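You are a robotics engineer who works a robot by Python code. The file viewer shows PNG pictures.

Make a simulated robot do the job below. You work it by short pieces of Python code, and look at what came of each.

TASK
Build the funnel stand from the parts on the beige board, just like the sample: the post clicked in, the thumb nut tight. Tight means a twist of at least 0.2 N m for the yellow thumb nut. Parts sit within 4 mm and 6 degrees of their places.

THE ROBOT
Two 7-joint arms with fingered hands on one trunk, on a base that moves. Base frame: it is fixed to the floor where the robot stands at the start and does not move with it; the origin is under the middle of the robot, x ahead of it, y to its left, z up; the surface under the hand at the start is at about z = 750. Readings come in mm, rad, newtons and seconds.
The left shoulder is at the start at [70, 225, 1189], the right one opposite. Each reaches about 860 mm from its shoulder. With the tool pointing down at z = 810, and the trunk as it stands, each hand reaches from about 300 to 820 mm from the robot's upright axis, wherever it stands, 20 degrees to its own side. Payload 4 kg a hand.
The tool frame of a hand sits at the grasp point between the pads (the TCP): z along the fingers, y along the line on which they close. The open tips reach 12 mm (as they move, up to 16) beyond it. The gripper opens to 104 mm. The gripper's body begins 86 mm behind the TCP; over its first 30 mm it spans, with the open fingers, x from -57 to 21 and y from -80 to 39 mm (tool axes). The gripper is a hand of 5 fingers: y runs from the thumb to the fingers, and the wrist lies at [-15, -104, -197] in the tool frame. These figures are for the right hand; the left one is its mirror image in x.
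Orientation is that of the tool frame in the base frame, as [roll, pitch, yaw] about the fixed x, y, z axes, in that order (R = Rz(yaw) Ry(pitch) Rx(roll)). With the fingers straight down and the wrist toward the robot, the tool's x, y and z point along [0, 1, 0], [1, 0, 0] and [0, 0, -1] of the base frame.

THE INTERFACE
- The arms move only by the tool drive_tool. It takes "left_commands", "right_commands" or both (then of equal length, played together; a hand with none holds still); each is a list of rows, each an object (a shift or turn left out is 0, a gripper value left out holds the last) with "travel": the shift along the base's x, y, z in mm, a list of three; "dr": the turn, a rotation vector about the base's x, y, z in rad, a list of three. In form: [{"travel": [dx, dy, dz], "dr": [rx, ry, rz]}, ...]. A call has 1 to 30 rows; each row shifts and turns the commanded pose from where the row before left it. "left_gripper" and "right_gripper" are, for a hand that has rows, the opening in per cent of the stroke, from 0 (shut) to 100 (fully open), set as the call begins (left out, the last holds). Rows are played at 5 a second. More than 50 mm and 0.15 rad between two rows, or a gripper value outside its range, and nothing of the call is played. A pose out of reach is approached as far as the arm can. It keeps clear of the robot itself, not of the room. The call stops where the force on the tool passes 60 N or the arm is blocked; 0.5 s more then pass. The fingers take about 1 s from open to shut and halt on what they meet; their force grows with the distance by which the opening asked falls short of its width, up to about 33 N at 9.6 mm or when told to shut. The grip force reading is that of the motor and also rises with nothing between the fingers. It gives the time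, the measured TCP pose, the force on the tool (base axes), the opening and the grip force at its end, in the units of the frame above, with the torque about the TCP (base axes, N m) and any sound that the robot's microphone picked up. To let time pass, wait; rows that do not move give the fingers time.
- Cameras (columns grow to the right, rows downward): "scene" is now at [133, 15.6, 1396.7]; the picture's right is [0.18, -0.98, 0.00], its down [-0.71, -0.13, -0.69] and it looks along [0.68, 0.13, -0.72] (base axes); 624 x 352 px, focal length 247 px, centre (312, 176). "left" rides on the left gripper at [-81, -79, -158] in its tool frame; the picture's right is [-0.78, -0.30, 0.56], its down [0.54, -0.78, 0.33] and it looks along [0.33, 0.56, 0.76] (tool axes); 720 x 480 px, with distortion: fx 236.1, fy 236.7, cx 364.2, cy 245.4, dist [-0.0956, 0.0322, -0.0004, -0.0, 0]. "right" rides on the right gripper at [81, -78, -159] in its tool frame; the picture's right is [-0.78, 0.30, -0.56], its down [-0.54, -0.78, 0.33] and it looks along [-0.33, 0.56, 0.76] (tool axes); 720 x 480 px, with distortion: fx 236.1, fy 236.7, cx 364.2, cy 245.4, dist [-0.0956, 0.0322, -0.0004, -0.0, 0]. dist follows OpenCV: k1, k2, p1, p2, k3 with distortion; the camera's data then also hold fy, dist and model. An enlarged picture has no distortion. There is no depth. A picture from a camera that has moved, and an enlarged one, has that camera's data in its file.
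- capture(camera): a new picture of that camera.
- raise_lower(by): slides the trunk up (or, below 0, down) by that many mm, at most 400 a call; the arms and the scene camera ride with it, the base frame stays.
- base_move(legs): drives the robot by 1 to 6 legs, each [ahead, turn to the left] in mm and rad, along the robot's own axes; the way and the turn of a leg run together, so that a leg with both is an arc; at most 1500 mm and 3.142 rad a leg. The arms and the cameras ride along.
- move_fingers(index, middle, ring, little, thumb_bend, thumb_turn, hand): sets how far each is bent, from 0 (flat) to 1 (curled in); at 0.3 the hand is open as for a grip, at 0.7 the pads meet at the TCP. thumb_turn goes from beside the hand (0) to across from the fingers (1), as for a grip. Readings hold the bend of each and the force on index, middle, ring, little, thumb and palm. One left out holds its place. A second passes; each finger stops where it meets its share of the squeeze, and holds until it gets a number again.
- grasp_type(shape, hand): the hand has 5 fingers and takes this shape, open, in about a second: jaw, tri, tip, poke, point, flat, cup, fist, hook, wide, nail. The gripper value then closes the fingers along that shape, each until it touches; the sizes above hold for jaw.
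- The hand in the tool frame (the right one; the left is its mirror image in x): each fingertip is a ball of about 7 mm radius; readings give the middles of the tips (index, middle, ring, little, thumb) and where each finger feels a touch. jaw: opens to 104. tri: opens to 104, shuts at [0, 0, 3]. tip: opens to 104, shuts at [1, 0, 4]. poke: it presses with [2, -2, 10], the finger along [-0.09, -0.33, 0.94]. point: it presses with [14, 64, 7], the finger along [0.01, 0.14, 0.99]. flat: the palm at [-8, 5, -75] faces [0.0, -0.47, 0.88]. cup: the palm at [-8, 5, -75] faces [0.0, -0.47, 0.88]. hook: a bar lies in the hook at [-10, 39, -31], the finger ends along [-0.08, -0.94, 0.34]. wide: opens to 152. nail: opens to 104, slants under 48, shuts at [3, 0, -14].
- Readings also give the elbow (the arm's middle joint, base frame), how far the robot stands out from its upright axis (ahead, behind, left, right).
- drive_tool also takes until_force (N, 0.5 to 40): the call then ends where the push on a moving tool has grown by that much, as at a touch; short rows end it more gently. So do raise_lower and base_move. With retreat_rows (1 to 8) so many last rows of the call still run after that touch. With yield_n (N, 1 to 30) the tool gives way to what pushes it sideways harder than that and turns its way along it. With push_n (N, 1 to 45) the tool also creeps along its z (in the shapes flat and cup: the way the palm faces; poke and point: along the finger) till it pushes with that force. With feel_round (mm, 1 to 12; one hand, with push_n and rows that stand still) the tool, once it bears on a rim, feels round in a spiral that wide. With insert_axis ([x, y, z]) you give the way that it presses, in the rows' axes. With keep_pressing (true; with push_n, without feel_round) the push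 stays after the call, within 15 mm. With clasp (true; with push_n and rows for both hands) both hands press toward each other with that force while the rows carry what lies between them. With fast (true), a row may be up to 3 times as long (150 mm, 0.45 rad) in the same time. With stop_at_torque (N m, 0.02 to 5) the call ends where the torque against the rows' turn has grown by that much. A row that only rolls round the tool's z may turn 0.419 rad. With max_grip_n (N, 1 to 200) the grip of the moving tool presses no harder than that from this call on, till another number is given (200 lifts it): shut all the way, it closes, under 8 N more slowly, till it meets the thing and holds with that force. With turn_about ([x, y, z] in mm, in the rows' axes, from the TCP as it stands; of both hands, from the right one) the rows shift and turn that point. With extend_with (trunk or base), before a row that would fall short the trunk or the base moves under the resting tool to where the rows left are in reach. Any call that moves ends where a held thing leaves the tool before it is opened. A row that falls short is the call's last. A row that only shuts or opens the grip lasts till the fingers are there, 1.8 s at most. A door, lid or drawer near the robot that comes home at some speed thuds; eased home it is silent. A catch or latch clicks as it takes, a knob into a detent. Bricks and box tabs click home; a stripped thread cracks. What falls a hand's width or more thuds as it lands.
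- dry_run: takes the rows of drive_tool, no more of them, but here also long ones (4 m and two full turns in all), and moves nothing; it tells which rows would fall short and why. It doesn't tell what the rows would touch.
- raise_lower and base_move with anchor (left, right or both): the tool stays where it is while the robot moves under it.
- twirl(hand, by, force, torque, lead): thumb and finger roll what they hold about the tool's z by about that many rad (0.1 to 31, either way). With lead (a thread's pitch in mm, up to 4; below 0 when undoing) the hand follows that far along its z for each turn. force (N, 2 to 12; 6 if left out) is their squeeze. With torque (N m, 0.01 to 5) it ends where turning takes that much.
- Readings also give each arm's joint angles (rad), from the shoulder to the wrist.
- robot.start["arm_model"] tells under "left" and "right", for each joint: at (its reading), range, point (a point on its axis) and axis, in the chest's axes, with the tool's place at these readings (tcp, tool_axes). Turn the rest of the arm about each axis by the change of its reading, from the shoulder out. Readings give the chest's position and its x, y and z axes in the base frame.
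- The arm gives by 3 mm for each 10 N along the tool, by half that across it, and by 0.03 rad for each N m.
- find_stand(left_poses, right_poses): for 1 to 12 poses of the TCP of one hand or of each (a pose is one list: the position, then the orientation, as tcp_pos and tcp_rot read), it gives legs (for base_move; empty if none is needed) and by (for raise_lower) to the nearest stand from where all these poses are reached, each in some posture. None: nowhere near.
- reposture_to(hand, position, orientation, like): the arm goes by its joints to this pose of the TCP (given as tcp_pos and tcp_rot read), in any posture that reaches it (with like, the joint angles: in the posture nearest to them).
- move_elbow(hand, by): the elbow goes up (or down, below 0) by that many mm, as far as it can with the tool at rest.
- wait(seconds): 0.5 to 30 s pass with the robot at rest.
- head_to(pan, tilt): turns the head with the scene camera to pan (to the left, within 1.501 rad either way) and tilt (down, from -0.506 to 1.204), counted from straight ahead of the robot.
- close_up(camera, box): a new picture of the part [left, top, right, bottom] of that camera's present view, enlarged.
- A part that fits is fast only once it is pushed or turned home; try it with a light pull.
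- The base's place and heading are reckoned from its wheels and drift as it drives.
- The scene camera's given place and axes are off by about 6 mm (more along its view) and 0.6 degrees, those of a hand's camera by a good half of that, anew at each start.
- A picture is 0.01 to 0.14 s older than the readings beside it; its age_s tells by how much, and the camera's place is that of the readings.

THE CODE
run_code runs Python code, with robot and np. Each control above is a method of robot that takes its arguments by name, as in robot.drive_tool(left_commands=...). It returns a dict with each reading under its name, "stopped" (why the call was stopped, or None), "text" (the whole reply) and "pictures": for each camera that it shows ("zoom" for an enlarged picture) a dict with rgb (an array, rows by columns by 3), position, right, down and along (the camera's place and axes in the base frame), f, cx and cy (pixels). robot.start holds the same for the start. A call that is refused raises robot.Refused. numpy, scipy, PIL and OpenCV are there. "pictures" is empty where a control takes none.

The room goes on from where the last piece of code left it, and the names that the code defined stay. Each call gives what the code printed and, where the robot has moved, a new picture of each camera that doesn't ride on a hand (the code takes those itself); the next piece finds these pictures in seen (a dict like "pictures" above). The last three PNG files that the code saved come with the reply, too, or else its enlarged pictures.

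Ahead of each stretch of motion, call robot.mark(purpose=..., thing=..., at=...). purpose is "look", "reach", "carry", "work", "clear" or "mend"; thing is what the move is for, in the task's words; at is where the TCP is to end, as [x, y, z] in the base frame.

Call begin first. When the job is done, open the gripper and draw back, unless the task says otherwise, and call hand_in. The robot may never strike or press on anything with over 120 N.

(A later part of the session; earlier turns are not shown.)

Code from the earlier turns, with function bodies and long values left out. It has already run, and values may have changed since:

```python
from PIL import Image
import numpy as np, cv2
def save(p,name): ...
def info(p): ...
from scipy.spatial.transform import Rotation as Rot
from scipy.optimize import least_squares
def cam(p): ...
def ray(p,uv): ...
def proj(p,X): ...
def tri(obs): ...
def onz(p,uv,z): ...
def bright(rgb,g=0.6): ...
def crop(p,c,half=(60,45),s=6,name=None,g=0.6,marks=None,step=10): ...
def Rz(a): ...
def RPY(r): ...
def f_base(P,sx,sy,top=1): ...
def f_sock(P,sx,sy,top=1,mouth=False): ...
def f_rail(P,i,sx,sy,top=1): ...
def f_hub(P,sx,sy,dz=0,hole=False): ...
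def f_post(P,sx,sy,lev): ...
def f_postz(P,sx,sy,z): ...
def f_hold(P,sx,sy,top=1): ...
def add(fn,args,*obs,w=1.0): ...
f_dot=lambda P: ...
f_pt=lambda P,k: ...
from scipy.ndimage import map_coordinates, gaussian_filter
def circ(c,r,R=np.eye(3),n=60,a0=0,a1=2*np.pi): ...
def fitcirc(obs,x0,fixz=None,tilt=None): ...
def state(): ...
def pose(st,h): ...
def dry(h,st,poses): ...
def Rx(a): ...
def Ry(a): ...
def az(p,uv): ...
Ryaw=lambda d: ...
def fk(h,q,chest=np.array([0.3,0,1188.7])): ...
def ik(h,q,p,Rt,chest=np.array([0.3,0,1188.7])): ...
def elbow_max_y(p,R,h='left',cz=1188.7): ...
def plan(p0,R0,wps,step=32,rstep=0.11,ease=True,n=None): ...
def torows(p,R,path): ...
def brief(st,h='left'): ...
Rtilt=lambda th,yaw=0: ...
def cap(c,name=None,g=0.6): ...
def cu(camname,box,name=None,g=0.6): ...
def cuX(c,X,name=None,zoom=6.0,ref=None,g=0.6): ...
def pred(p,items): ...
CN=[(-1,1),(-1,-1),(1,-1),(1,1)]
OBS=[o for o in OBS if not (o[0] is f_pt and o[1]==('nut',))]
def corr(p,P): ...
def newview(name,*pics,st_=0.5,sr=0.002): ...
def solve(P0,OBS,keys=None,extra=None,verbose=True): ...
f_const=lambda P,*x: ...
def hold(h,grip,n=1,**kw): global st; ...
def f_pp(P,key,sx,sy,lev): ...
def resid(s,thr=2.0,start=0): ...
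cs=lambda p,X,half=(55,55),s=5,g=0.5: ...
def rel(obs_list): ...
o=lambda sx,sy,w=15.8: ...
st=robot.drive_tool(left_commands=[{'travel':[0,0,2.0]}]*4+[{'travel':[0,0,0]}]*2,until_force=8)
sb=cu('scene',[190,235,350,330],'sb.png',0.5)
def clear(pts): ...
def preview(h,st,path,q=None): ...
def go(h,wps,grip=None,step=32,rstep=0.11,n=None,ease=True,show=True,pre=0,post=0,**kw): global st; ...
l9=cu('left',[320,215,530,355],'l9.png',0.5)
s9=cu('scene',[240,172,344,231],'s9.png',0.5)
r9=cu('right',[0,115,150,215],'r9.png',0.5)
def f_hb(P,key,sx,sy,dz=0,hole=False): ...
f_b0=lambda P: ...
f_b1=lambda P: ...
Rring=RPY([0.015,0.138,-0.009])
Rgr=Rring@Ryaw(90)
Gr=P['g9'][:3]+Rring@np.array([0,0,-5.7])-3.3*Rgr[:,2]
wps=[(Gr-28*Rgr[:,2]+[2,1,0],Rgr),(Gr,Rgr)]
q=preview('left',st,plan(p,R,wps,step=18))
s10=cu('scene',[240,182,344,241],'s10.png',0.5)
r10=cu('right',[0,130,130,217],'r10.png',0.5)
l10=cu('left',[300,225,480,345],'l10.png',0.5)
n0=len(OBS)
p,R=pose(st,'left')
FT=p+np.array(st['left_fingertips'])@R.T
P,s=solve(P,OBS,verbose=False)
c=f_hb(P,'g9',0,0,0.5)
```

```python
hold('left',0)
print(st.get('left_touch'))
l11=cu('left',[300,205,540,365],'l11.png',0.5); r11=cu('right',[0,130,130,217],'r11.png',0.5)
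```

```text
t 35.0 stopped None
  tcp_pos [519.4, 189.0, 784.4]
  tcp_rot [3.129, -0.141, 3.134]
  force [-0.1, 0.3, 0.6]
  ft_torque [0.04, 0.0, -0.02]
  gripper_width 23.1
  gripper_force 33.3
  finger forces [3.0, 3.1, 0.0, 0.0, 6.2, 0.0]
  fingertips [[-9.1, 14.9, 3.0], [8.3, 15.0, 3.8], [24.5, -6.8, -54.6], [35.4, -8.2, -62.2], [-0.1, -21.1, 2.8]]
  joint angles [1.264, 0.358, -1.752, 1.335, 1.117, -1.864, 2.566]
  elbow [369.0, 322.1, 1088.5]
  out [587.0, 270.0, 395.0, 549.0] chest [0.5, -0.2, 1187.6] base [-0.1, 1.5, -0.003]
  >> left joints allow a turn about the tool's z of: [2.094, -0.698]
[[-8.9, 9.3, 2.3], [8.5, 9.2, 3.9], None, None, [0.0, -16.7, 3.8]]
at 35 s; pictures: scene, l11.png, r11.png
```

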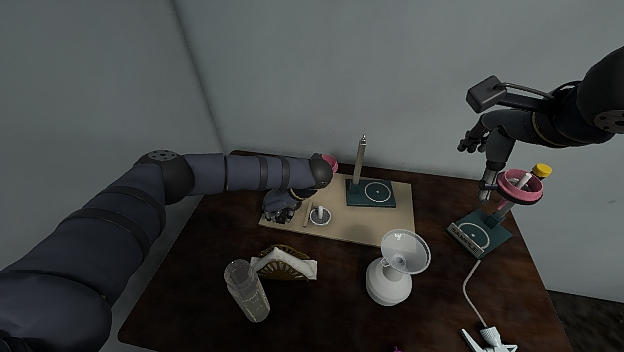

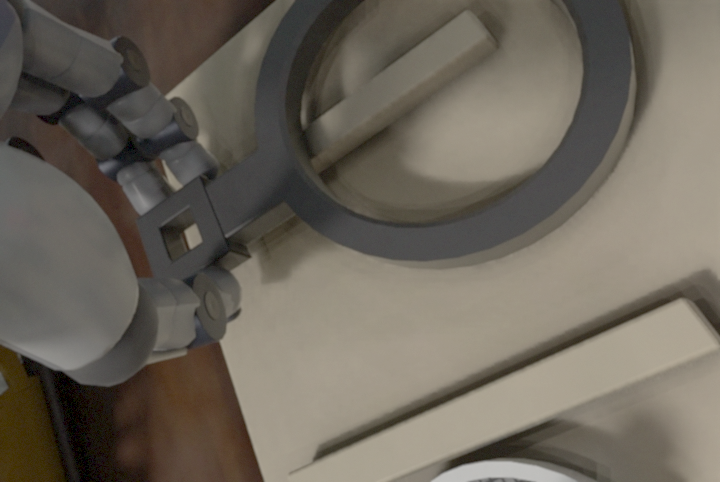

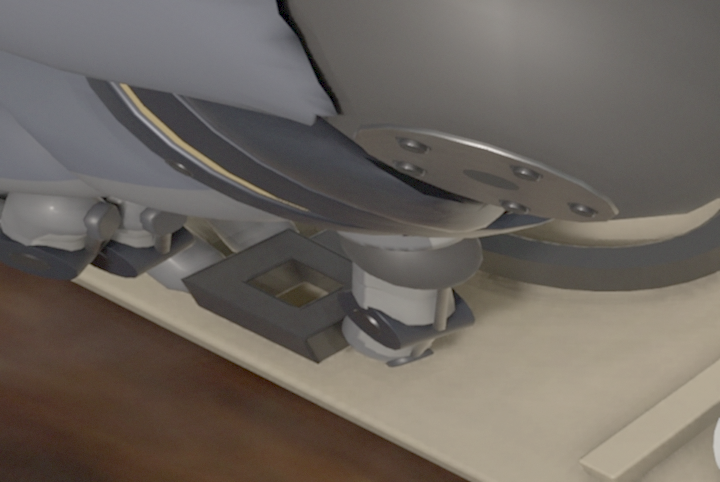

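```python
st=robot.wait(seconds=0.5); brief(st); print(st.get('left_touch'))
l12=cu('left',[300,205,540,365],'l12.png',0.5)
```

```text
t 35.5 stopped None
  tcp_pos [519.5, 189.1, 784.4]
  tcp_rot [3.129, -0.141, 3.134]
  force [0.7, -0.6, 0.7]
  ft_torque [0.03, -0.01, -0.04]
  gripper_width 17.1
  gripper_force 32.9
  finger forces [15.6, 14.2, 0.0, 0.0, 29.8, 0.1]
  fingertips [[-8.9, 13.9, 2.7], [8.9, 14.6, 2.9], [24.9, -6.8, -60.0], [35.9, -8.8, -65.7], [0.5, -20.3, 3.2]]
  joint angles [1.264, 0.358, -1.752, 1.335, 1.117, -1.864, 2.566]
  elbow [369.0, 322.1, 1088.5]
  out [587.0, 270.0, 395.0, 549.0] chest [0.5, -0.2, 1187.6] base [-0.1, 1.5, -0.003]
[[-9.7, 10.0, 3.3], [9.1, 10.9, 2.1], None, None, [0.9, -16.3, 2.2]]
at 35 s; pictures: scene, l12.png
```

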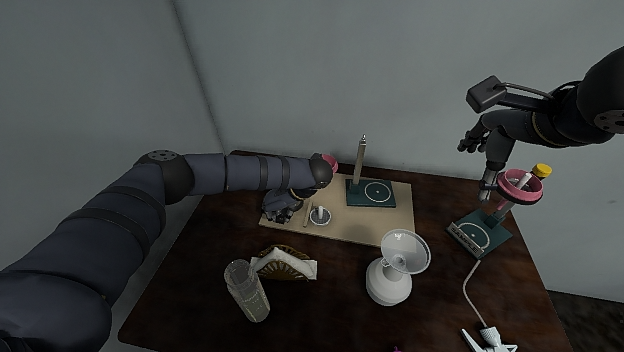

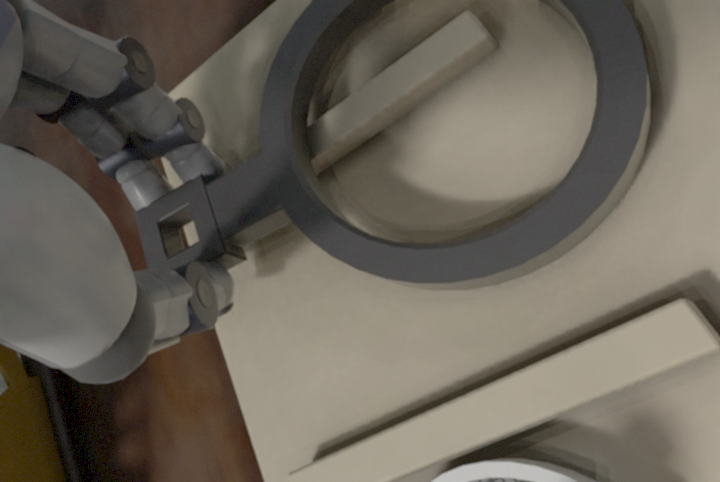

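```python
p,R=pose(st,'left')
hub_tool=np.array([0.3,-3.0,3.5])
Rf=Ryaw(np.degrees(P['base'][2])+2.5)
ptop=f_sock(P,0,0); ptop[2]=977
tgt=ptop+[0,0,25+10+5.7]-Rf@hub_tool
robot.mark(purpose='carry',thing='ring',at=(ptop+[0,0,5.7]-Rf@hub_tool).tolist())
wps=[(p+[1,0,32],R),([535,178,890],Ry(0.07)@Ryaw(72)),([580,130,1000],Ryaw(42)),([640,45,1042],Ryaw(18)),(tgt,Rf)]
pl=plan(p,R,wps,step=32,rstep=0.12); print(len(pl),tgt)
q=preview('left',st,pl)
for pp,RR in pl:
    c=pp+RR@np.array([-78,0,3.]); print(np.round(c),round(np.linalg.norm(c[:2]-ptop[:2])),end=' | ')
print(dry('left',st,wps)['text'])
```

```text
16 [ 678.88  -17.97 1021.2 ]
[520. 189. 796.] elb [ 370.  327. 1094.] wr [531.  82. 992.] q [ 1.28  0.37 -1.74  1.37  1.13 -1.88  2.57] clr [91, 143] err 0.0
[521. 189. 819.] elb [ 372.  332. 1105.] wr [ 532.   82. 1015.] q [ 1.31  0.39 -1.73  1.41  1.15 -1.92  2.57] clr [104, 149] err 0.0
[524. 187. 847.] elb [ 373.  342. 1122.] wr [ 524.   82. 1045.] q [ 1.37  0.42 -1.72  1.5   1.15 -1.94  2.53] clr [119, 156] err 0.0
[531. 181. 874.] elb [ 371.  353. 1141.] wr [ 509.   83. 1074.] q [ 1.43  0.46 -1.72  1.6   1.11 -1.91  2.45] clr [134, 165] err 0.0
[538. 175. 901.] elb [ 370.  360. 1158.] wr [ 499.   83. 1101.] q [ 1.48  0.48 -1.72  1.67  1.09 -1.89  2.36] clr [150, 177] err 0.0
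[546. 167. 928.] elb [ 370.  363. 1174.] wr [ 493.   82. 1128.] q [ 1.53  0.49 -1.71  1.71  1.07 -1.87  2.27] clr [167, 193] err 0.0
[556. 157. 955.] elb [ 370.  364. 1190.] wr [ 490.   79. 1154.] q [ 1.59  0.49 -1.69  1.73  1.06 -1.85  2.17] clr [179, 210] err 0.0
[567. 145. 979.] elb [ 371.  362. 1204.] wr [ 489.   76. 1177.] q [ 1.63  0.49 -1.68  1.74  1.06 -1.81  2.06] clr [186, 227] err 0.0
[579. 131. 999.] elb [ 372.  358. 1215.] wr [ 492.   72. 1196.] q [ 1.67  0.47 -1.67  1.72  1.05 -1.76  1.94] clr [190, 241] err 0.0
[ 593.  113. 1015.] elb [ 375.  349. 1223.] wr [ 499.   65. 1212.] q [ 1.69  0.45 -1.65  1.67  1.05 -1.7   1.81] clr [192, 253] err 0.0
[ 611.   88. 1030.] elb [ 379.  334. 1230.] wr [ 511.   53. 1227.] q [ 1.71  0.4  -1.64  1.6   1.06 -1.62  1.67] clr [193, 265] err 0.0
[ 629.   62. 1040.] elb [ 385.  315. 1233.] wr [ 526.   38. 1237.] q [ 1.72  0.34 -1.63  1.5   1.06 -1.55  1.54] clr [192, 273] err 0.0
[ 646.   36. 1042.] elb [ 391.  292. 1232.] wr [ 541.   21. 1239.] q [ 1.71  0.27 -1.62  1.4   1.07 -1.49  1.44] clr [189, 274] err 0.0
[ 662.   11. 1036.] elb [ 396.  267. 1227.] wr [ 557.    1. 1233.] q [ 1.69  0.19 -1.62  1.28  1.07 -1.43  1.37] clr [184, 268] err 0.0
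[ 673.   -9. 1027.] elb [ 399.  245. 1221.] wr [ 568.  -15. 1224.] q [ 1.68  0.12 -1.62  1.18  1.06 -1.39  1.32] clr [179, 258] err 0.0
[ 679.  -18. 1021.] elb [ 399.  234. 1217.] wr [ 573.  -23. 1218.] q [ 1.66  0.09 -1.63  1.13  1.06 -1.37  1.3 ] clr [176, 253] err 0.0
[596. 189. 782.] 222 | [597. 188. 805.] 221 | [601. 180. 835.] 212 | [606. 163. 865.] 194 | [611. 148. 893.] 178 | [615. 132. 922.] 162 | [620. 114. 951.] 143 | [626.  94. 976.] 123 | [632.  74. 996.] 102 | [ 639.   49. 1012.] 77 | [ 647.   19. 1027.] 47 | [ 657.  -11. 1037.] 20 | [ 668.  -38. 1039.] 22 | [ 680.  -65. 1033.] 47 | [ 689.  -85. 1024.] 68 | [ 694.  -95. 1018.] 78 | every row is in reach
left fingertips at the last pose, as now bent (base frame): [[696.0, -26.0, 1019.0], [694.0, -7.0, 1019.0], [669.0, 4.0, 1082.0], [666.0, 15.0, 1088.0], [661.0, -22.0, 1019.0]]
at 35 s; pictures: scene
```

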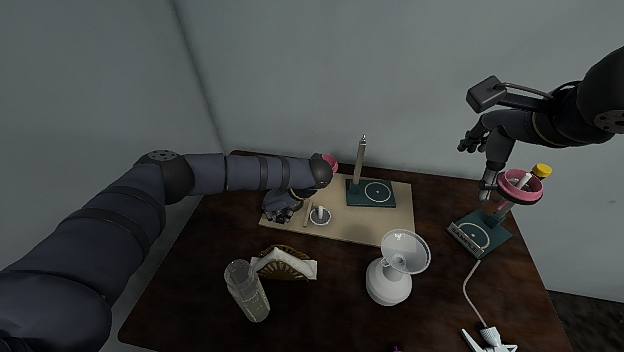

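```python
wps=[(p+[1,0,32],R),([535,178,893],Ry(0.07)@Ryaw(72)),([578,135,1012],Ryaw(42)),([638,50,1052],Ryaw(18)),(tgt,Rf)]
go('left',wps,step=32,rstep=0.12)
print(st.get('left_touch'))
l13=cu('left',[300,195,560,368],'l13.png',0.5)
r13=cuX('right',[680,-45,1005],'r13.png',zoom=4.5,g=0.5)
s13=cuX('scene',[680,-50,1005],'s13.png',zoom=6,g=0.5)
```

```text
t 39.5 stopped None
  tcp_pos [680.7, -19.2, 1022.2]
  tcp_rot [3.139, 0.002, 1.761]
  force [1.0, -0.1, -0.2]
  ft_torque [0.02, 0.02, -0.02]
  gripper_width 15.7
  gripper_force 22.9
  finger forces [17.8, 11.9, 0.0, 0.1, 20.5, 0.1]
  fingertips [[-9.1, 13.4, 3.8], [8.3, 15.2, 4.0], [25.3, -3.9, -66.6], [36.9, -4.8, -70.9], [3.1, -19.9, 2.0]]
  joint angles [1.686, 0.082, -1.676, 1.124, 1.093, -1.335, 1.311]
  elbow [399.1, 231.6, 1224.4]
  out [733.0, 270.0, 308.0, 549.0] chest [-0.2, 1.2, 1190.9] base [-0.1, 1.5, -0.003]
  >> left joints allow a turn about the tool's z of: [1.745, -0.698]
[[-7.2, 11.4, 2.3], [8.4, 11.1, 2.8], None, None, [4.3, -14.7, 1.8]]
at 40 s; pictures: scene, l13.png, r13.png, s13.png
```

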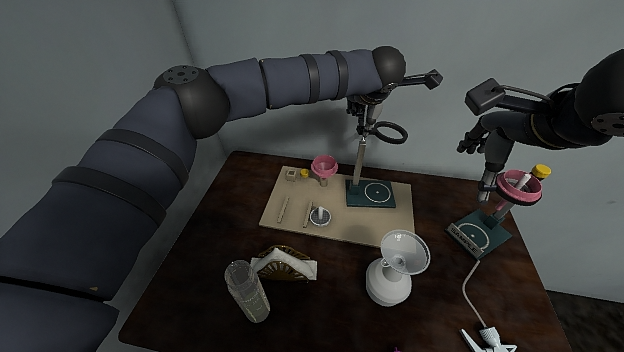

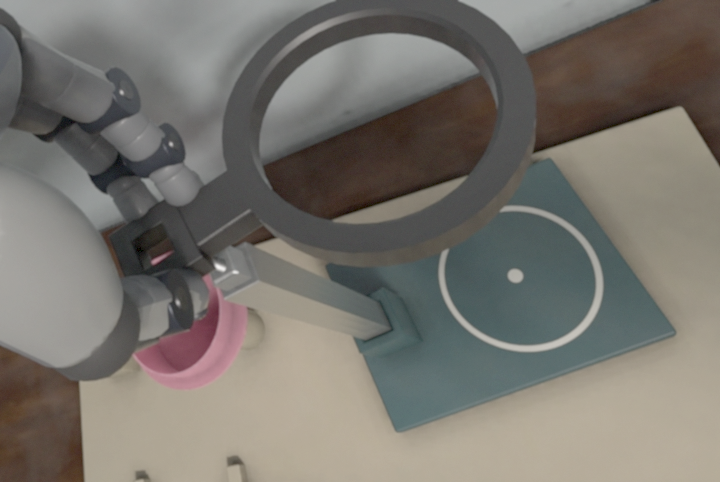

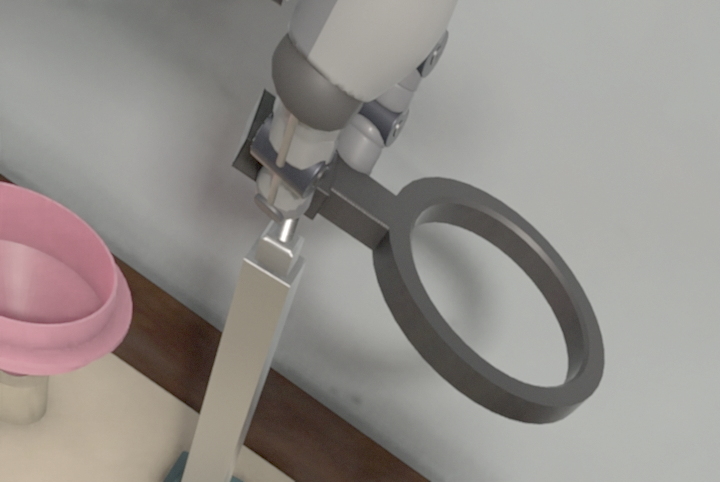

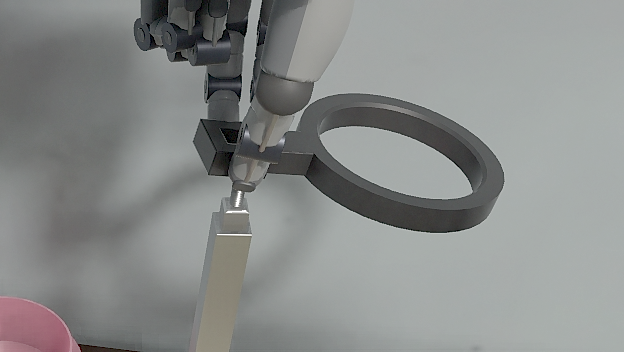

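```python
l13b=cu('left',[325,240,445,320],'l13b.png',0.45)
r13b=cuX('right',[678,-20,1015],None,zoom=6,g=0.45)
Image.fromarray(np.hstack([crop(s13,(255,170),(75,75),4,g=0.45),cs(r13b,[678,-22,1010],(100,100),3,0.45)])).save('c1.png')
newview('vL13',l13,l13b,st_=1.0); newview('vR13',r13,r13b,st_=1.0); newview('vS13',s13,st_=1.0)
```

```text
at 40 s; pictures: l13b.png, c1.png
```

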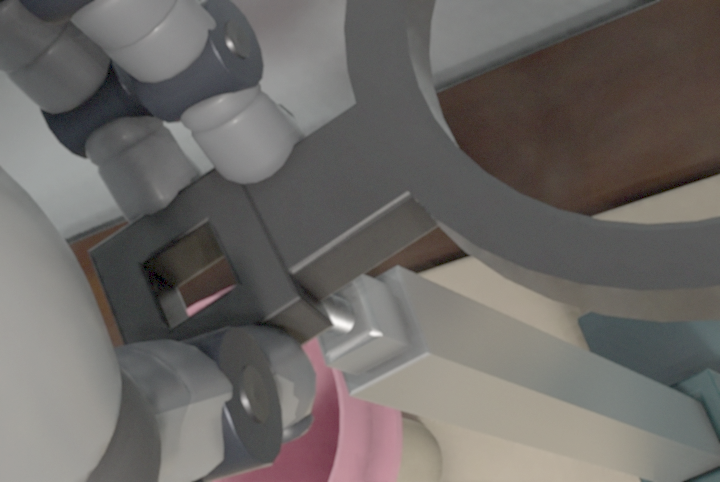

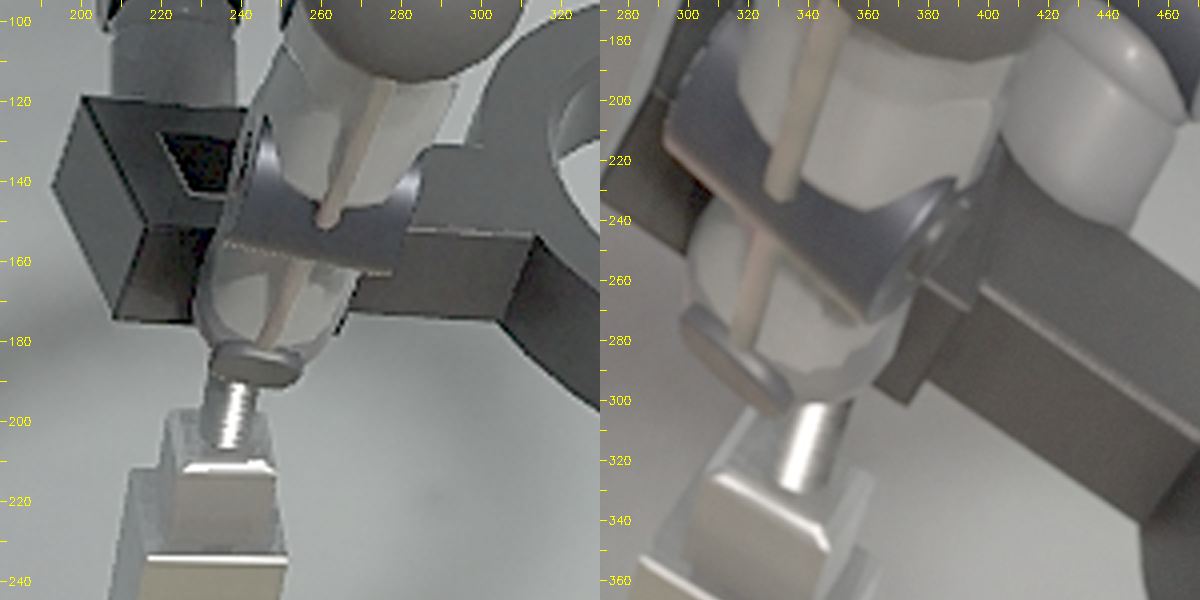

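```python
n0=len(OBS)
P['g13']=np.array([678,-15,1022,0.2,0.0,-1.45]); P['p13']=np.array([675.6,-18.5,977,0,0,0.147]); P['rg']=np.array([78,46.,0.6])
k='g13'
add(f_hb,(k,-1,1),(s13,(200,119)),(l13b,(90,251)));add(f_hb,(k,-1,-1),(s13,(216.5,151.5)));add(f_hb,(k,-1,1,1),(s13,(192.5,141)));add(f_hb,(k,-1,-1,1),(s13,(208,174.5)))
add(f_hb,(k,-1,1,0,True),(s13,(219.5,127.5)),(l13b,(142,264)),w=.7);add(f_hb,(k,-1,-1,0,True),(s13,(227.5,143)),(l13b,(170,328)),w=.7)
add(f_hb,(k,1,-1,0,True),(l13b,(240,285)),w=.7);add(f_hb,(k,1,1,0,True),(l13b,(208,219)),w=.7)
add(f_hb,(k,1,-1),(l13b,(298,298)),(r13b,(393.5,269.5)),w=.7);add(f_hb,(k,1,-1,1),(l13b,(332,327)),(r13b,(373,302)),w=.7)
k='p13'
add(f_pp,(k,-1,1,0),(s13,(216.5,234)),(r13,(245,260)),(l13b,(352,393)));add(f_pp,(k,-1,-1,0),(s13,(251.5,234.5)),(r13,(291,287)),(l13b,(428,351)))
add(f_pp,(k,1,1,0),(s13,(212,212)));add(f_pp,(k,1,-1,0),(r13,(305,260)),(l13b,(398,266)))
add(f_dot,(),(l13,(515.5,275.5)),w=1.5);add(f_base,(-1,-1),(l13,(675,331)),w=.6);add(f_base,(-1,1),(l13,(397,429)),w=.6);add(f_base,(1,-1),(l13,(551,158)),w=.6)
CIRC=[('g13',l13,[(223,137),(536,110),(380,251),(300,14)]),('g13',s13,[(345,93),(504,178),(420,207)]),('g13',r13,[(440,177),(604,350)]),
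      ('g9',l9,[(243,235),(410,59),(579,225),(420,392)]),('g9',r9,[(278,170),(665,225),(520,299)]),('g9',s9,[(198,158),(370,162)])]
def circres(P):
    out=[]
    for key,p,uvs in CIRC:
        g=P[key];Rg_=RPY(g[3:]);c=g[:3]+Rg_@np.array([P['rg'][0],0,-P['rg'][2]]);q=corr(p,P)
        cur=proj(q,circ(c,P['rg'][1],Rg_,240))
        for uv in uvs:
            d=np.linalg.norm(cur-np.array(uv),axis=1); i=d.argmin(); t=cur[(i+1)%240]-cur[i-1]; t/=np.linalg.norm(t)
            e=np.array(uv)-cur[i]; out.append(0.7*(e[0]*t[1]-e[1]*t[0]))
    return out
def ex(P): return circres(P)+[P['p13'][3]/0.003,P['p13'][4]/0.003,(P['p13'][5]-P['base'][2])/0.01]
P,s=solve(P,OBS,extra=ex,verbose=False); resid(s,1.5,n0); print(np.round(circres(P),1))
for k in ('g13','p13','rg','g9','base','sock','dot','hub'): print(k,np.round(P[k],3).tolist())
p,R=pose(st,'left'); Rg_=RPY(P['g13'][3:])
print('hub centre in tool',R.T@(f_hb(P,'g13',0,0,.5)-p))
for t in [0,1,4]: print('tip in hub frame',Rg_.T@(p+R@np.array(st['left_fingertips'][t])-P['g13'][:3]))
```

```text
rms 0.6721686756024087
f_pp ('p13', -1, -1, 0) left [428. 351.] [2.03 0.78]
f_pp ('p13', 1, -1, 0) right [305. 260.] [1.5  0.13]
f_base (-1, 1) left [397. 429.] [-0.37  1.63]
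[ 0.6 -0.1 -0.3 -0.9  0.1  0.  -0.6 -0.2  0.4  0.3  0.5  0.5 -0.6 -0.1 -0.7  1.2 -0.2  0.1]
g13 [678.491, -13.096, 1022.78, -0.042, 0.184, -1.262]
p13 [677.061, -17.961, 977.085, -0.0, 0.0, 0.157]
rg [78.339, 45.664, -1.508]
g9 [520.988, 187.703, 786.828, 0.03, 0.119, -0.01]
base [683.118, -70.037, 0.147, 107.47, 153.524, 11.404]
sock [676.011, -18.168, 27.624, 41.89, 18.844]
dot [687.45, -95.561]
hub [25.553, 11.548, 11.612]
hub centre in tool [ 7.44 -1.39  5.07]
tip in hub frame [17.62 12.53 -0.61]
tip in hub frame [ 0.88 16.51 -3.79]
tip in hub frame [  1.53 -19.02  -3.19]
at 40 s; pictures: none, as the robot has not moved
```

```python
def ex(P): return circres(P)+[P['p13'][3]/0.003,P['p13'][4]/0.003,(P['p13'][5]-P['base'][2])/0.01,(P['rg'][2]-0.6)/0.1]
P,s=solve(P,OBS,extra=ex,verbose=False); resid(s,1.5,n0); print(np.round(circres(P),1))
for k in ('g13','p13','rg','g9','hub'): print(k,np.round(P[k],3).tolist())
def overlay(p,g,name=None,gam=0.5,post=None):
    q=corr(p,P); img=np.ascontiguousarray(bright(p['rgb'],gam)); Rg_=RPY(g[3:]); PP=dict(P); PP['tmp']=g
    def poly(X,col,closed=True): cv2.polylines(img,[np.round(proj(q,X)*16).astype(np.int32)],closed,col,1,cv2.LINE_AA,4)
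    for dz in (0,1): poly([f_hb(PP,'tmp',*c,dz) for c in CN],(255,0,0))
    poly([f_hb(PP,'tmp',*c,0,True) for c in CN],(255,0,0))
    for dz in (0.6,10.9): poly(circ(g[:3]+Rg_@[P['rg'][0],0,-dz],P['rg'][1],Rg_),(0,255,0))
    if post:
        for l in (0,1): poly([f_pp(P,post,*c,l) for c in CN],(0,0,255))
    if name: Image.fromarray(img).save(name)
    return img
overlay(l13,P['g13'],'o1.png',post='p13');overlay(r13,P['g13'],'o2.png',post='p13');overlay(s13,P['g13'],'o3.png',post='p13');
```

```text
rms 0.6777003685676093
f_hb ('g13', 1, -1, 1) left [332. 327.] [ 0.14 -2.08]
f_pp ('p13', -1, -1, 0) left [428. 351.] [2.13 0.74]
f_base (-1, 1) left [397. 429.] [-0.43  1.62]
[ 0.2 -0.4  0.4 -0.7 -0.   0.1  0.1 -0.9  0.7 -0.6  0.3  0.4 -0.6 -0.2 -0.7  2.7 -0.2  0.1]
g13 [678.458, -13.049, 1022.788, -0.038, 0.165, -1.257]
p13 [677.028, -17.943, 976.992, -0.0, 0.0, 0.158]
rg [78.291, 45.786, 0.545]
g9 [520.964, 187.72, 786.972, 0.024, 0.109, -0.009]
hub [25.56, 11.579, 11.61]
at 40 s; pictures: o1.png, o2.png, o3.png
```

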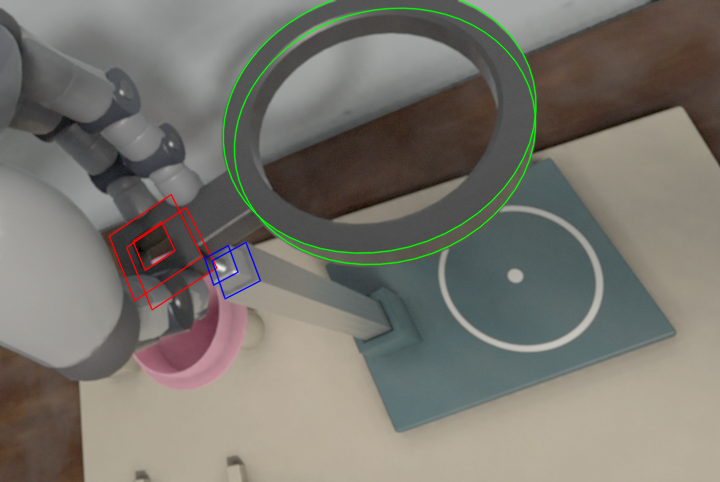

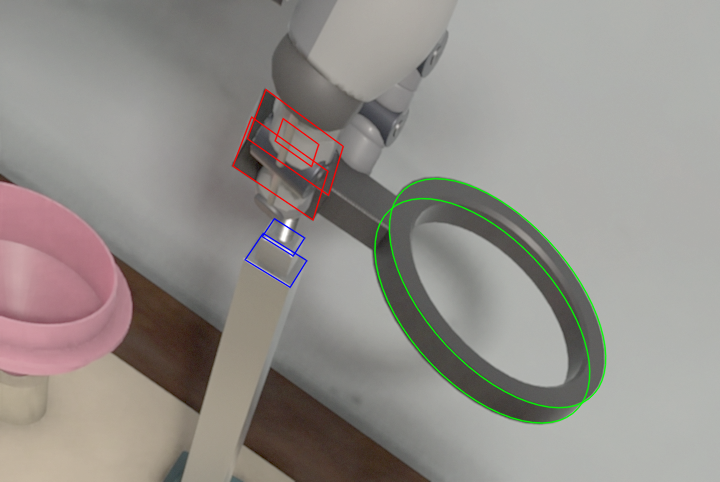

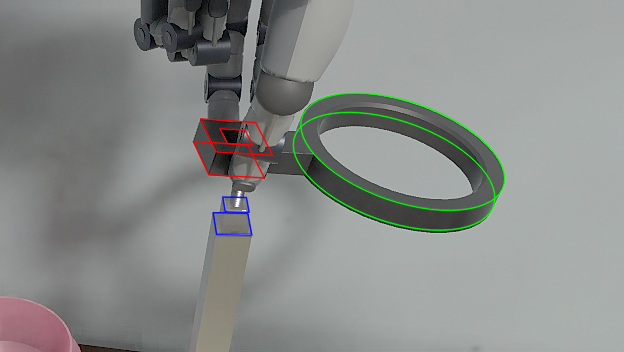

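```python
p,R=pose(st,'left')
def ring_target(gkey,pkey,zb_):
    Rg_=RPY(P[gkey][3:]); hb=f_hb(P,gkey,0,0,1)
    dR=Rz(0.150-np.pi/2)@Rg_.T
    t=np.array([P[pkey][0],P[pkey][1],zb_])
    return t+dR@(p-hb),dR@R
a,Ra=ring_target('g13','p13',1005); b,_=ring_target('g13','p13',991)
print(p,a,b)
rows=torows(p,R,plan(p,R,[(a,Ra)],n=3,ease=False))+[{'travel':[0,0,-4.67]}]*3
robot.mark(purpose='carry',thing='ring',at=(b-[0,0,14]).tolist())
st=robot.drive_tool(left_commands=rows,until_force=4); brief(st)
l14=cu('left',[300,195,560,368],'l14.png',0.5); l14b=cu('left',[325,240,445,320],None,0.45)
r14=cuX('right',[680,-45,1000],'r14.png',zoom=4.5,g=0.5)
s14=cuX('scene',[680,-50,1000],'s14.png',zoom=6,g=0.5)
```

```text
[ 680.7  -19.2 1022.2] [ 678.22  -24.39 1017.08] [ 678.22  -24.39 1003.08]
t 41.1 stopped None
  tcp_pos [678.8, -23.1, 1001.6]
  tcp_rot [3.077, 0.159, 1.589]
  force [-0.4, 1.0, -1.0]
  ft_torque [0.02, 0.0, 0.01]
  gripper_width 16.7
  gripper_force 23.4
  finger forces [17.6, 11.3, 0.0, 0.1, 19.5, 0.0]
  fingertips [[-8.0, 12.9, 3.3], [8.0, 13.2, 2.6], [25.3, -3.9, -66.6], [36.9, -4.8, -70.9], [-0.8, -20.5, 3.2]]
  joint angles [1.637, 0.23, -1.67, 1.309, 1.026, -1.1, 1.326]
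  elbow [394.5, 282.7, 1205.3]
  out [730.0, 270.0, 350.0, 548.0] chest [0.0, 0.5, 1185.6] base [-0.1, 1.5, -0.003]
  >> left joints allow a turn about the tool's z of: [1.745, -1.222]
at 41 s; pictures: scene, l14.png, r14.png, s14.png
```

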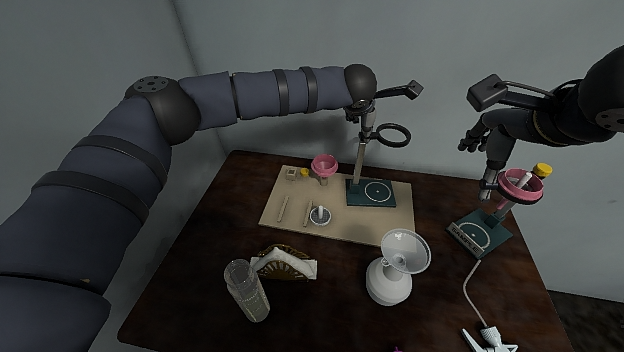

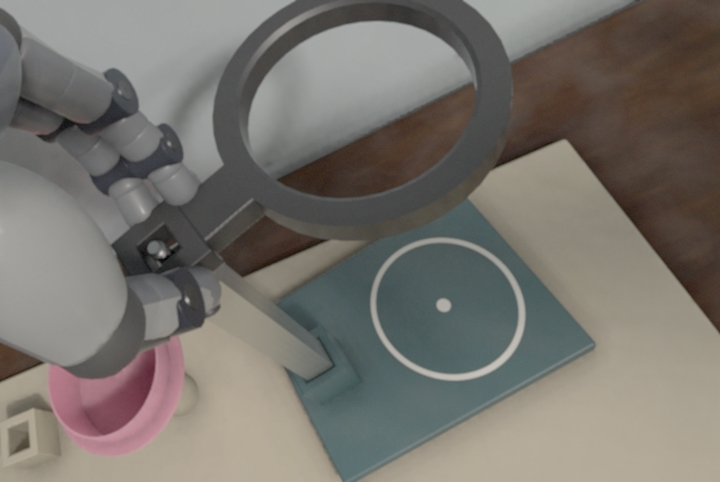

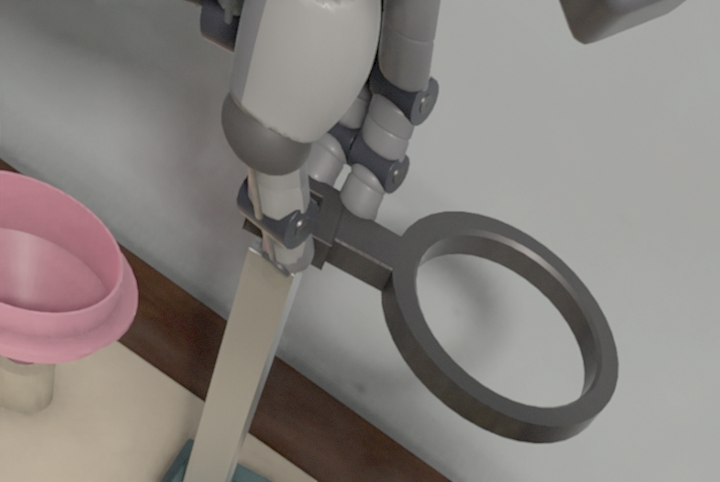

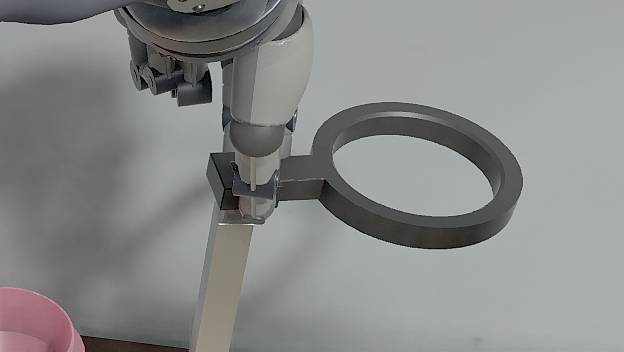

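```python
newview('vL14',l14,l14b,st_=1.0); newview('vR14',r14,st_=1.0); newview('vS14',s14,st_=1.0)
Image.fromarray(bright(l14b['rgb'],0.45)).save('l14b.png')
Image.fromarray(np.hstack([crop(s14,(265,190),(75,60),5,g=0.45),crop(r14,(315,235),(85,60),5,g=0.45)])).save('c1.png')
```

```text
at 41 s; pictures: l14b.png, c1.png
```

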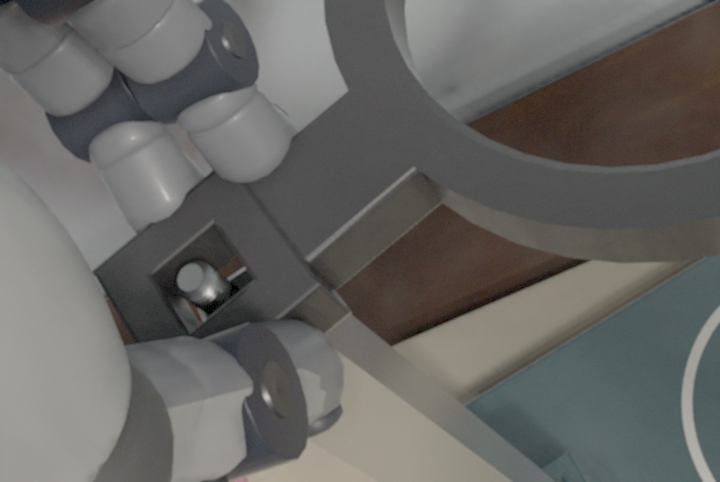

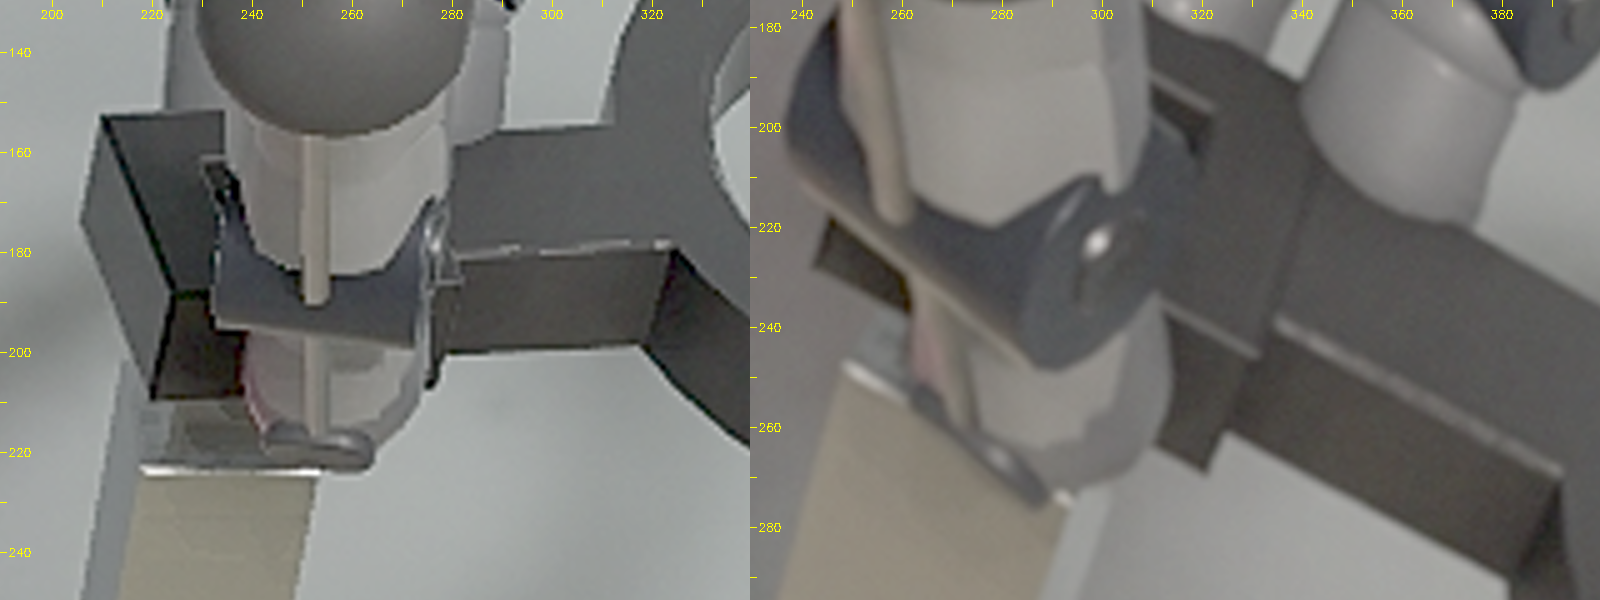

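```python
n0=len(OBS)
P['g14']=np.array([677,-18,1002,0,0.0,-1.33]); k='g14'
add(f_hb,(k,-1,1),(s14,(210,152.7)),(l14b,(94,271)));add(f_hb,(k,-1,-1),(s14,(224,188)));add(f_hb,(k,-1,1,1),(s14,(205.3,173.5)));add(f_hb,(k,-1,-1,1),(s14,(219.8,209.6)),(r14,(242,227.5)))
add(f_hb,(k,1,-1),(s14,(281.5,185.8)),(r14,(331.3,246)),(l14b,(320,284)),w=.8);add(f_hb,(k,1,-1,1),(s14,(276.5,207)),(r14,(321,270)),(l14b,(351,313)),w=.8)
add(f_hb,(k,-1,1,0,True),(s14,(230,161)),(l14b,(149,275)),w=.7);add(f_hb,(k,1,1,0,True),(l14b,(215,219)),(r14,(323,196)),w=.7);add(f_hb,(k,1,-1,0,True),(l14b,(256,278)),w=.7)
k='p13'
add(f_pp,(k,-1,1,0),(s14,(217.5,223.3)),(r14,(247.5,247.5)));add(f_pp,(k,-1,-1,0),(s14,(253,224.3)),(r14,(294,275)))
add(f_pp,(k,0,0,2),(l14b,(190,276)),w=.7)
add(f_dot,(),(l14,(443.5,305)),w=1.5);add(f_base,(-1,-1),(l14,(595,344)),w=.6)
add(f_hold,(-1,-1),(l14,(40,453)),w=.3)
CIRC+=[('g14',l14,[(214,117),(512,85),(355,226),(280,10)]),('g14',s14,[(385,102),(523,180),(440,227)]),('g14',r14,[(460,212),(618,362)])]
P,s=solve(P,OBS,extra=ex,verbose=False); resid(s,1.5,n0); print(np.round(circres(P),1))
for k in ('g14','p13','rg','hub'): print(k,np.round(P[k],3).tolist())
print('hub bottom',f_hb(P,'g14',0,0,1))
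overlay(l14,P['g14'],'o1.png',post='p13');overlay(r14,P['g14'],'o2.png',post='p13');overlay(s14,P['g14'],'o3.png',post='p13');
```

```text
rms 0.6697516091754316
f_hb ('g14', -1, 1, 0, True) left [149. 275.] [ 1.49 -0.52]
f_hb ('g14', 1, 1, 0, True) left [215. 219.] [-0.5   1.67]
[ 0.3 -0.5  0.5 -0.8 -0.   0.1  0.1 -0.8  0.7 -0.6  0.2  0.3 -0.5 -0.1 -0.8  2.7 -0.2  0.1  0.3  0.5 -0.5  0.3 -0.2 -0.4  0.5 -0.3 -0. ]
g14 [675.844, -19.935, 1003.181, 0.007, 0.033, -1.269]
p13 [677.043, -18.024, 977.538, -0.001, 0.001, 0.159]
rg [78.229, 45.786, 0.539]
hub [25.591, 11.675, 11.741]
hub bottom [675.81 -19.54 991.51]
at 41 s; pictures: o1.png, o2.png, o3.png
```

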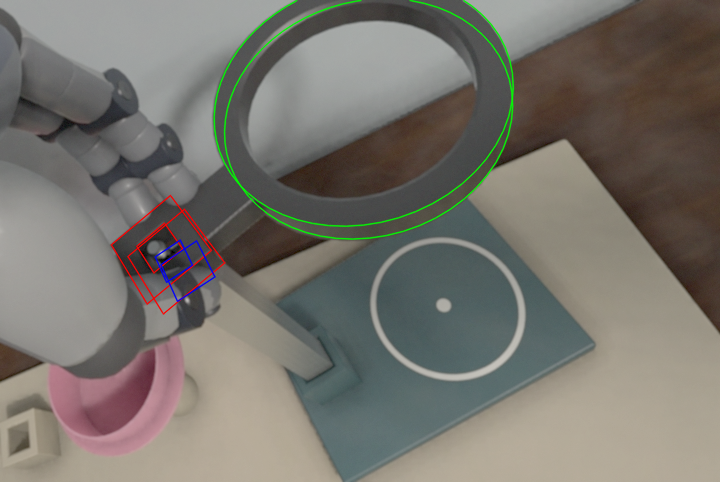

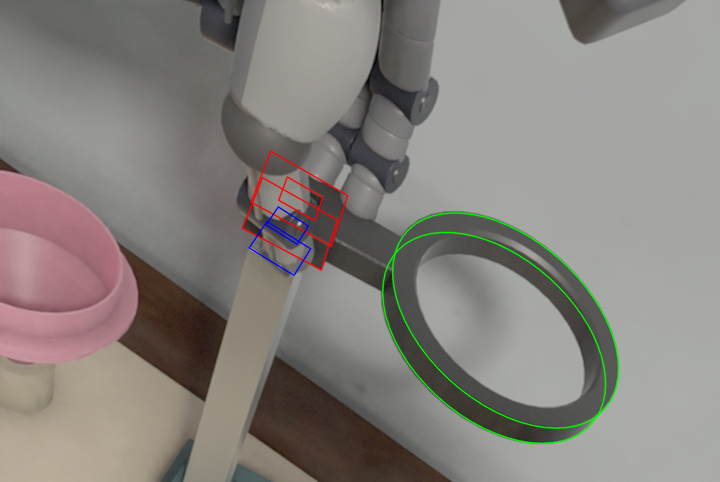

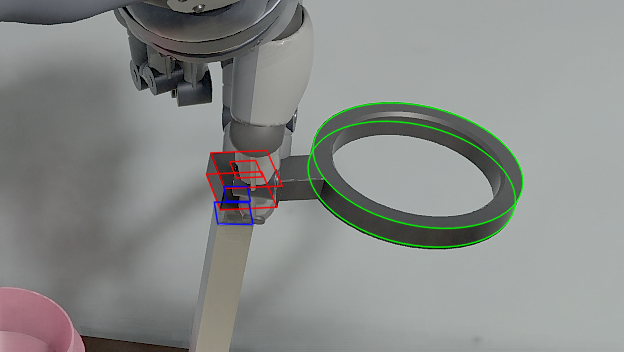

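```python
p,R=pose(st,'left')
a,Ra=ring_target('g14','p13',990.0); print(p,a)
go('left',[(a,Ra)],n=3,ease=False,until_force=4)
l15=cu('left',[300,195,560,368],None,0.5); l15b=cu('left',[325,240,445,320],'l15b.png',0.45)
r15=cuX('right',[680,-45,1000],None,zoom=4.5,g=0.5)
s15=cuX('scene',[680,-50,1000],None,zoom=6,g=0.5)
newview('vL15',l15,l15b,st_=1.0); newview('vR15',r15,st_=1.0); newview('vS15',s15,st_=1.0)
gp=np.array([P['p13'][0],P['p13'][1],990+11.7,0,0,0.15-np.pi/2])
o1=overlay(l15,gp,post='p13');o2=overlay(r15,gp,post='p13');o3=overlay(s15,gp,post='p13')
Image.fromarray(np.hstack([o1,o2])).save('o1.png'); Image.fromarray(o3).save('o3.png')
```

```text
[ 678.8  -23.1 1001.6] [ 679.48  -21.65 1000.21]
t 42.2 stopped None
  tcp_pos [679.1, -22.6, 1001.1]
  tcp_rot [3.076, 0.19, 1.438]
  force [0.0, -0.7, -0.9]
  ft_torque [0.01, -0.05, 0.02]
  gripper_width 17.1
  gripper_force 23.3
  finger forces [15.3, 11.3, 0.0, 0.0, 20.2, 0.0]
  fingertips [[-9.8, 13.1, 3.3], [8.3, 13.7, 3.1], [25.3, -3.9, -66.6], [36.9, -4.8, -70.9], [-0.4, -20.1, 2.9]]
  joint angles [1.611, 0.283, -1.637, 1.314, 1.093, -0.986, 1.14]
  elbow [393.4, 296.0, 1198.0]
  out [733.0, 270.0, 367.0, 548.0] chest [-0.1, 0.5, 1185.6] base [-0.1, 1.5, -0.003]
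  >> left joints allow a turn about the tool's z of: [1.571, -1.396]
at 42 s; pictures: scene, l15b.png, o1.png, o3.png
```

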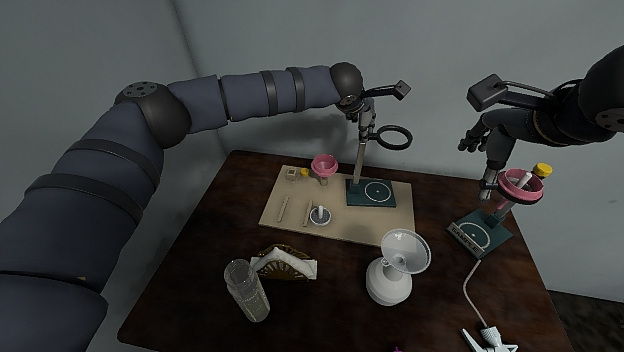

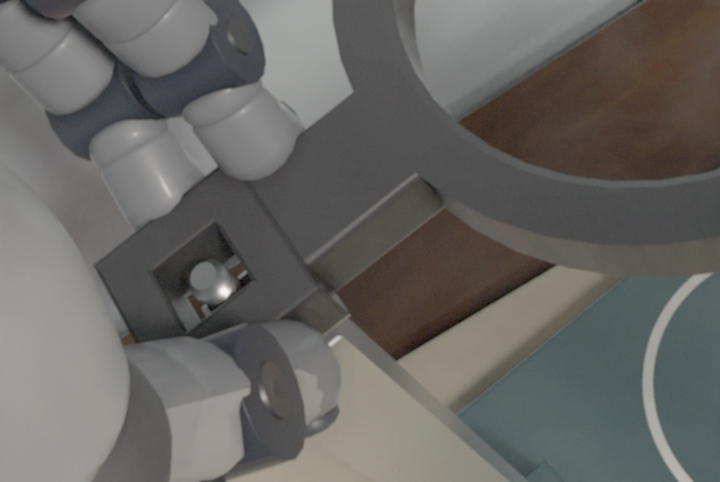

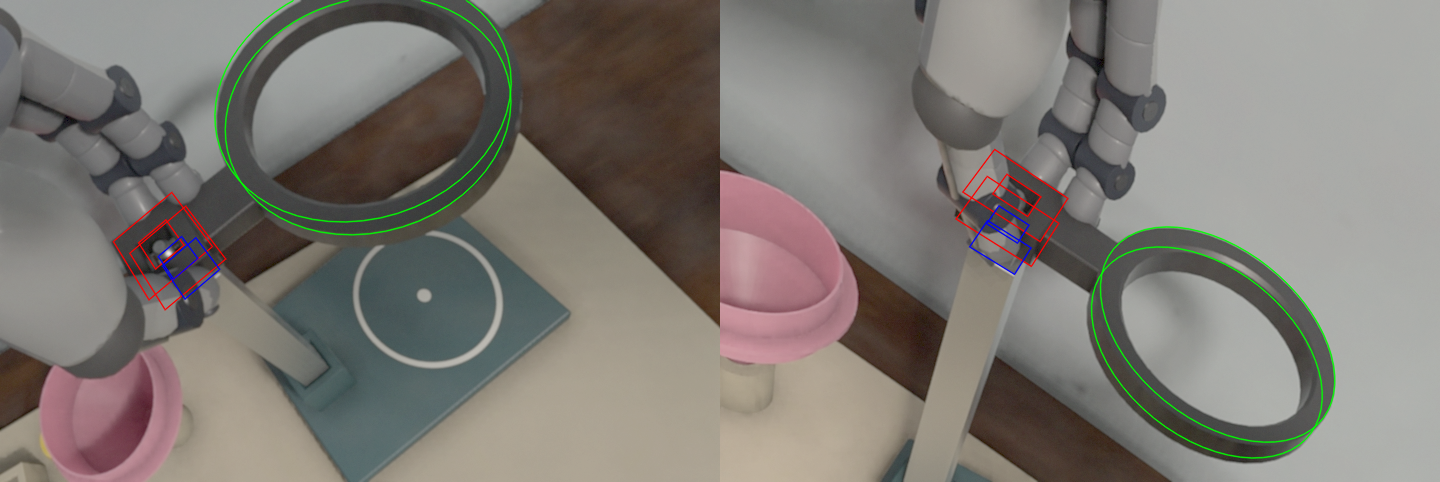

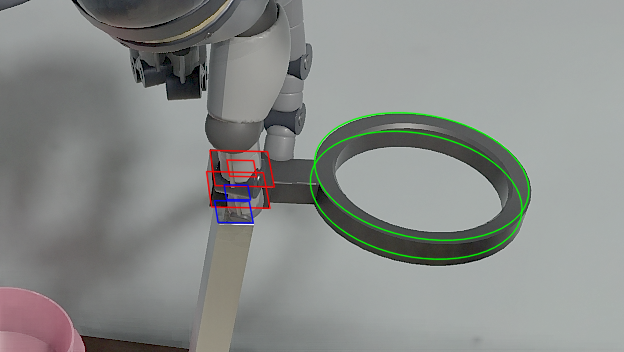

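```python
def edgepts(p,X,rng=8,minmag=4,sig=1.0):
    # nearest strong edge along the normal of the projected closed curve X
    q=corr(p,P); cur=proj(q,X); img=gaussian_filter(bright(p['rgb'],0.6).astype(float),(sig,sig,0)); H,W=img.shape[:2]; out=[]
    for i in range(len(cur)):
        t=cur[(i+1)%len(cur)]-cur[i-1]; t/=np.linalg.norm(t); n=np.array([t[1],-t[0]]); ss_=np.arange(-rng,rng+.01,.25); pp=cur[i]+ss_[:,None]*n
        if pp.min()<2 or pp[:,0].max()>W-3 or pp[:,1].max()>H-3: out.append(None); continue
        v=np.stack([map_coordinates(img[...,c],[pp[:,1],pp[:,0]],order=1) for c in range(3)],1)
        g=np.linalg.norm(np.gradient(v,.25,axis=0),axis=1); j=g.argmax()
        out.append(pp[j] if g[j]>minmag and 0<j<len(g)-1 else None)
    return out
def ring_edges(p,g,rng=8):
    Rg_=RPY(g[3:]); C=cam(p)[0]; res=[]
    for dz,far in ((0.55,True),(11.0,False)):
        c=g[:3]+Rg_@[P['rg'][0],0,-dz]; X=circ(c,P['rg'][1],Rg_,48); e=edgepts(p,X,rng)
        for i,(x,uv) in enumerate(zip(X,e)):
            if uv is None or abs(i-24)<5: continue
            facing=np.dot((x-c)/P['rg'][1],(C-x)/np.linalg.norm(C-x))
            if (far and facing<-0.05) or (not far and facing>0.05): res.append((dz,uv))
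    return res
def fit_ring(g0,pics,pts=[],rng=9):
    g=np.array(g0,float)
    for it,r_ in enumerate((rng,4,3)):
        E=[(corr(p,P),ring_edges(p,g,r_)) for p in pics]
        def res(x):
            Rg_=RPY(x[3:]); out=[]; PP=dict(P); PP['tmp']=x
            for q,es in E:
                cur={dz:proj(q,circ(x[:3]+Rg_@[P['rg'][0],0,-dz],P['rg'][1],Rg_,360)) for dz in (0.55,11.0)}
                for dz,uv in es:
                    c=cur[dz]; i=np.linalg.norm(c-uv,axis=1).argmin(); t=c[(i+1)%360]-c[i-1]; t/=np.linalg.norm(t); e=uv-c[i]; out.append(0.5*(e[0]*t[1]-e[1]*t[0]))
            for p,args,uv in pts: out+=list(proj(corr(p,P),f_hb(PP,'tmp',*args))[0]-uv)
            return np.array(out)
        s=least_squares(res,g,loss='soft_l1',x_scale=[1,1,1,.01,.01,.01]); g=s.x
    return g,np.sqrt(np.mean(s.fun**2)),s.fun[len(s.fun)-2*len(pts):]
n0=len(OBS)
add(f_pp,('p13',0,0,2),(l15b,(204,275)),w=.7);add(f_pp,('p13',-1,-1,0),(l15b,(338,337)),(s15,(253,224.3)),w=.7);add(f_pp,('p13',-1,1,0),(s15,(217.5,223.3)))
add(f_dot,(),(l15,(424,295.5)),w=1.5);add(f_base,(-1,-1),(l15,(571,313)),w=.6)
P['vR15_t']=P['vR14_t'].copy();P['vR15_r']=P['vR14_r'].copy()
P,s=solve(P,OBS[n0:],keys=['vL15_t','vL15_r','vS15_t','vS15_r'],verbose=False); print(s.fun[:12])
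g15,e,f=fit_ring(gp,[l15,r15,s15],[(l15b,(-1,1),(96,266)),(l15b,(-1,1,0,True),(151,273)),(l15b,(1,1,0,True),(217,220)),(l15b,(1,-1,0,True),(256,279)),(l15b,(1,-1),(319,285)),(l15b,(1,-1,1),(348,314))])
P['g15']=g15; print(np.round(g15,3).tolist(),e,f); print(f_hb(P,'g15',0,0,1)-P['p13'][:3])
o1=overlay(l15,g15,post='p13');o2=overlay(r15,g15,post='p13');o3=overlay(s15,g15,post='p13')
Image.fromarray(np.hstack([o1,o2])).save('o1.png'); Image.fromarray(o3).save('o3.png')
```

```text
[-0.55  0.59  0.9  -1.01 -0.14 -0.24  0.1   0.06  0.05  0.18 -0.76 -0.67]
[677.254, -17.839, 1002.317, 0.03, -0.008, -1.465] 0.6439056639582031 [-0.54 -1.58  1.31 -2.4  -1.13  0.73 -1.19  2.74  0.2   3.75  0.81  0.03]
[ 0.57  0.13 13.11]
at 42 s; pictures: o1.png, o3.png
```

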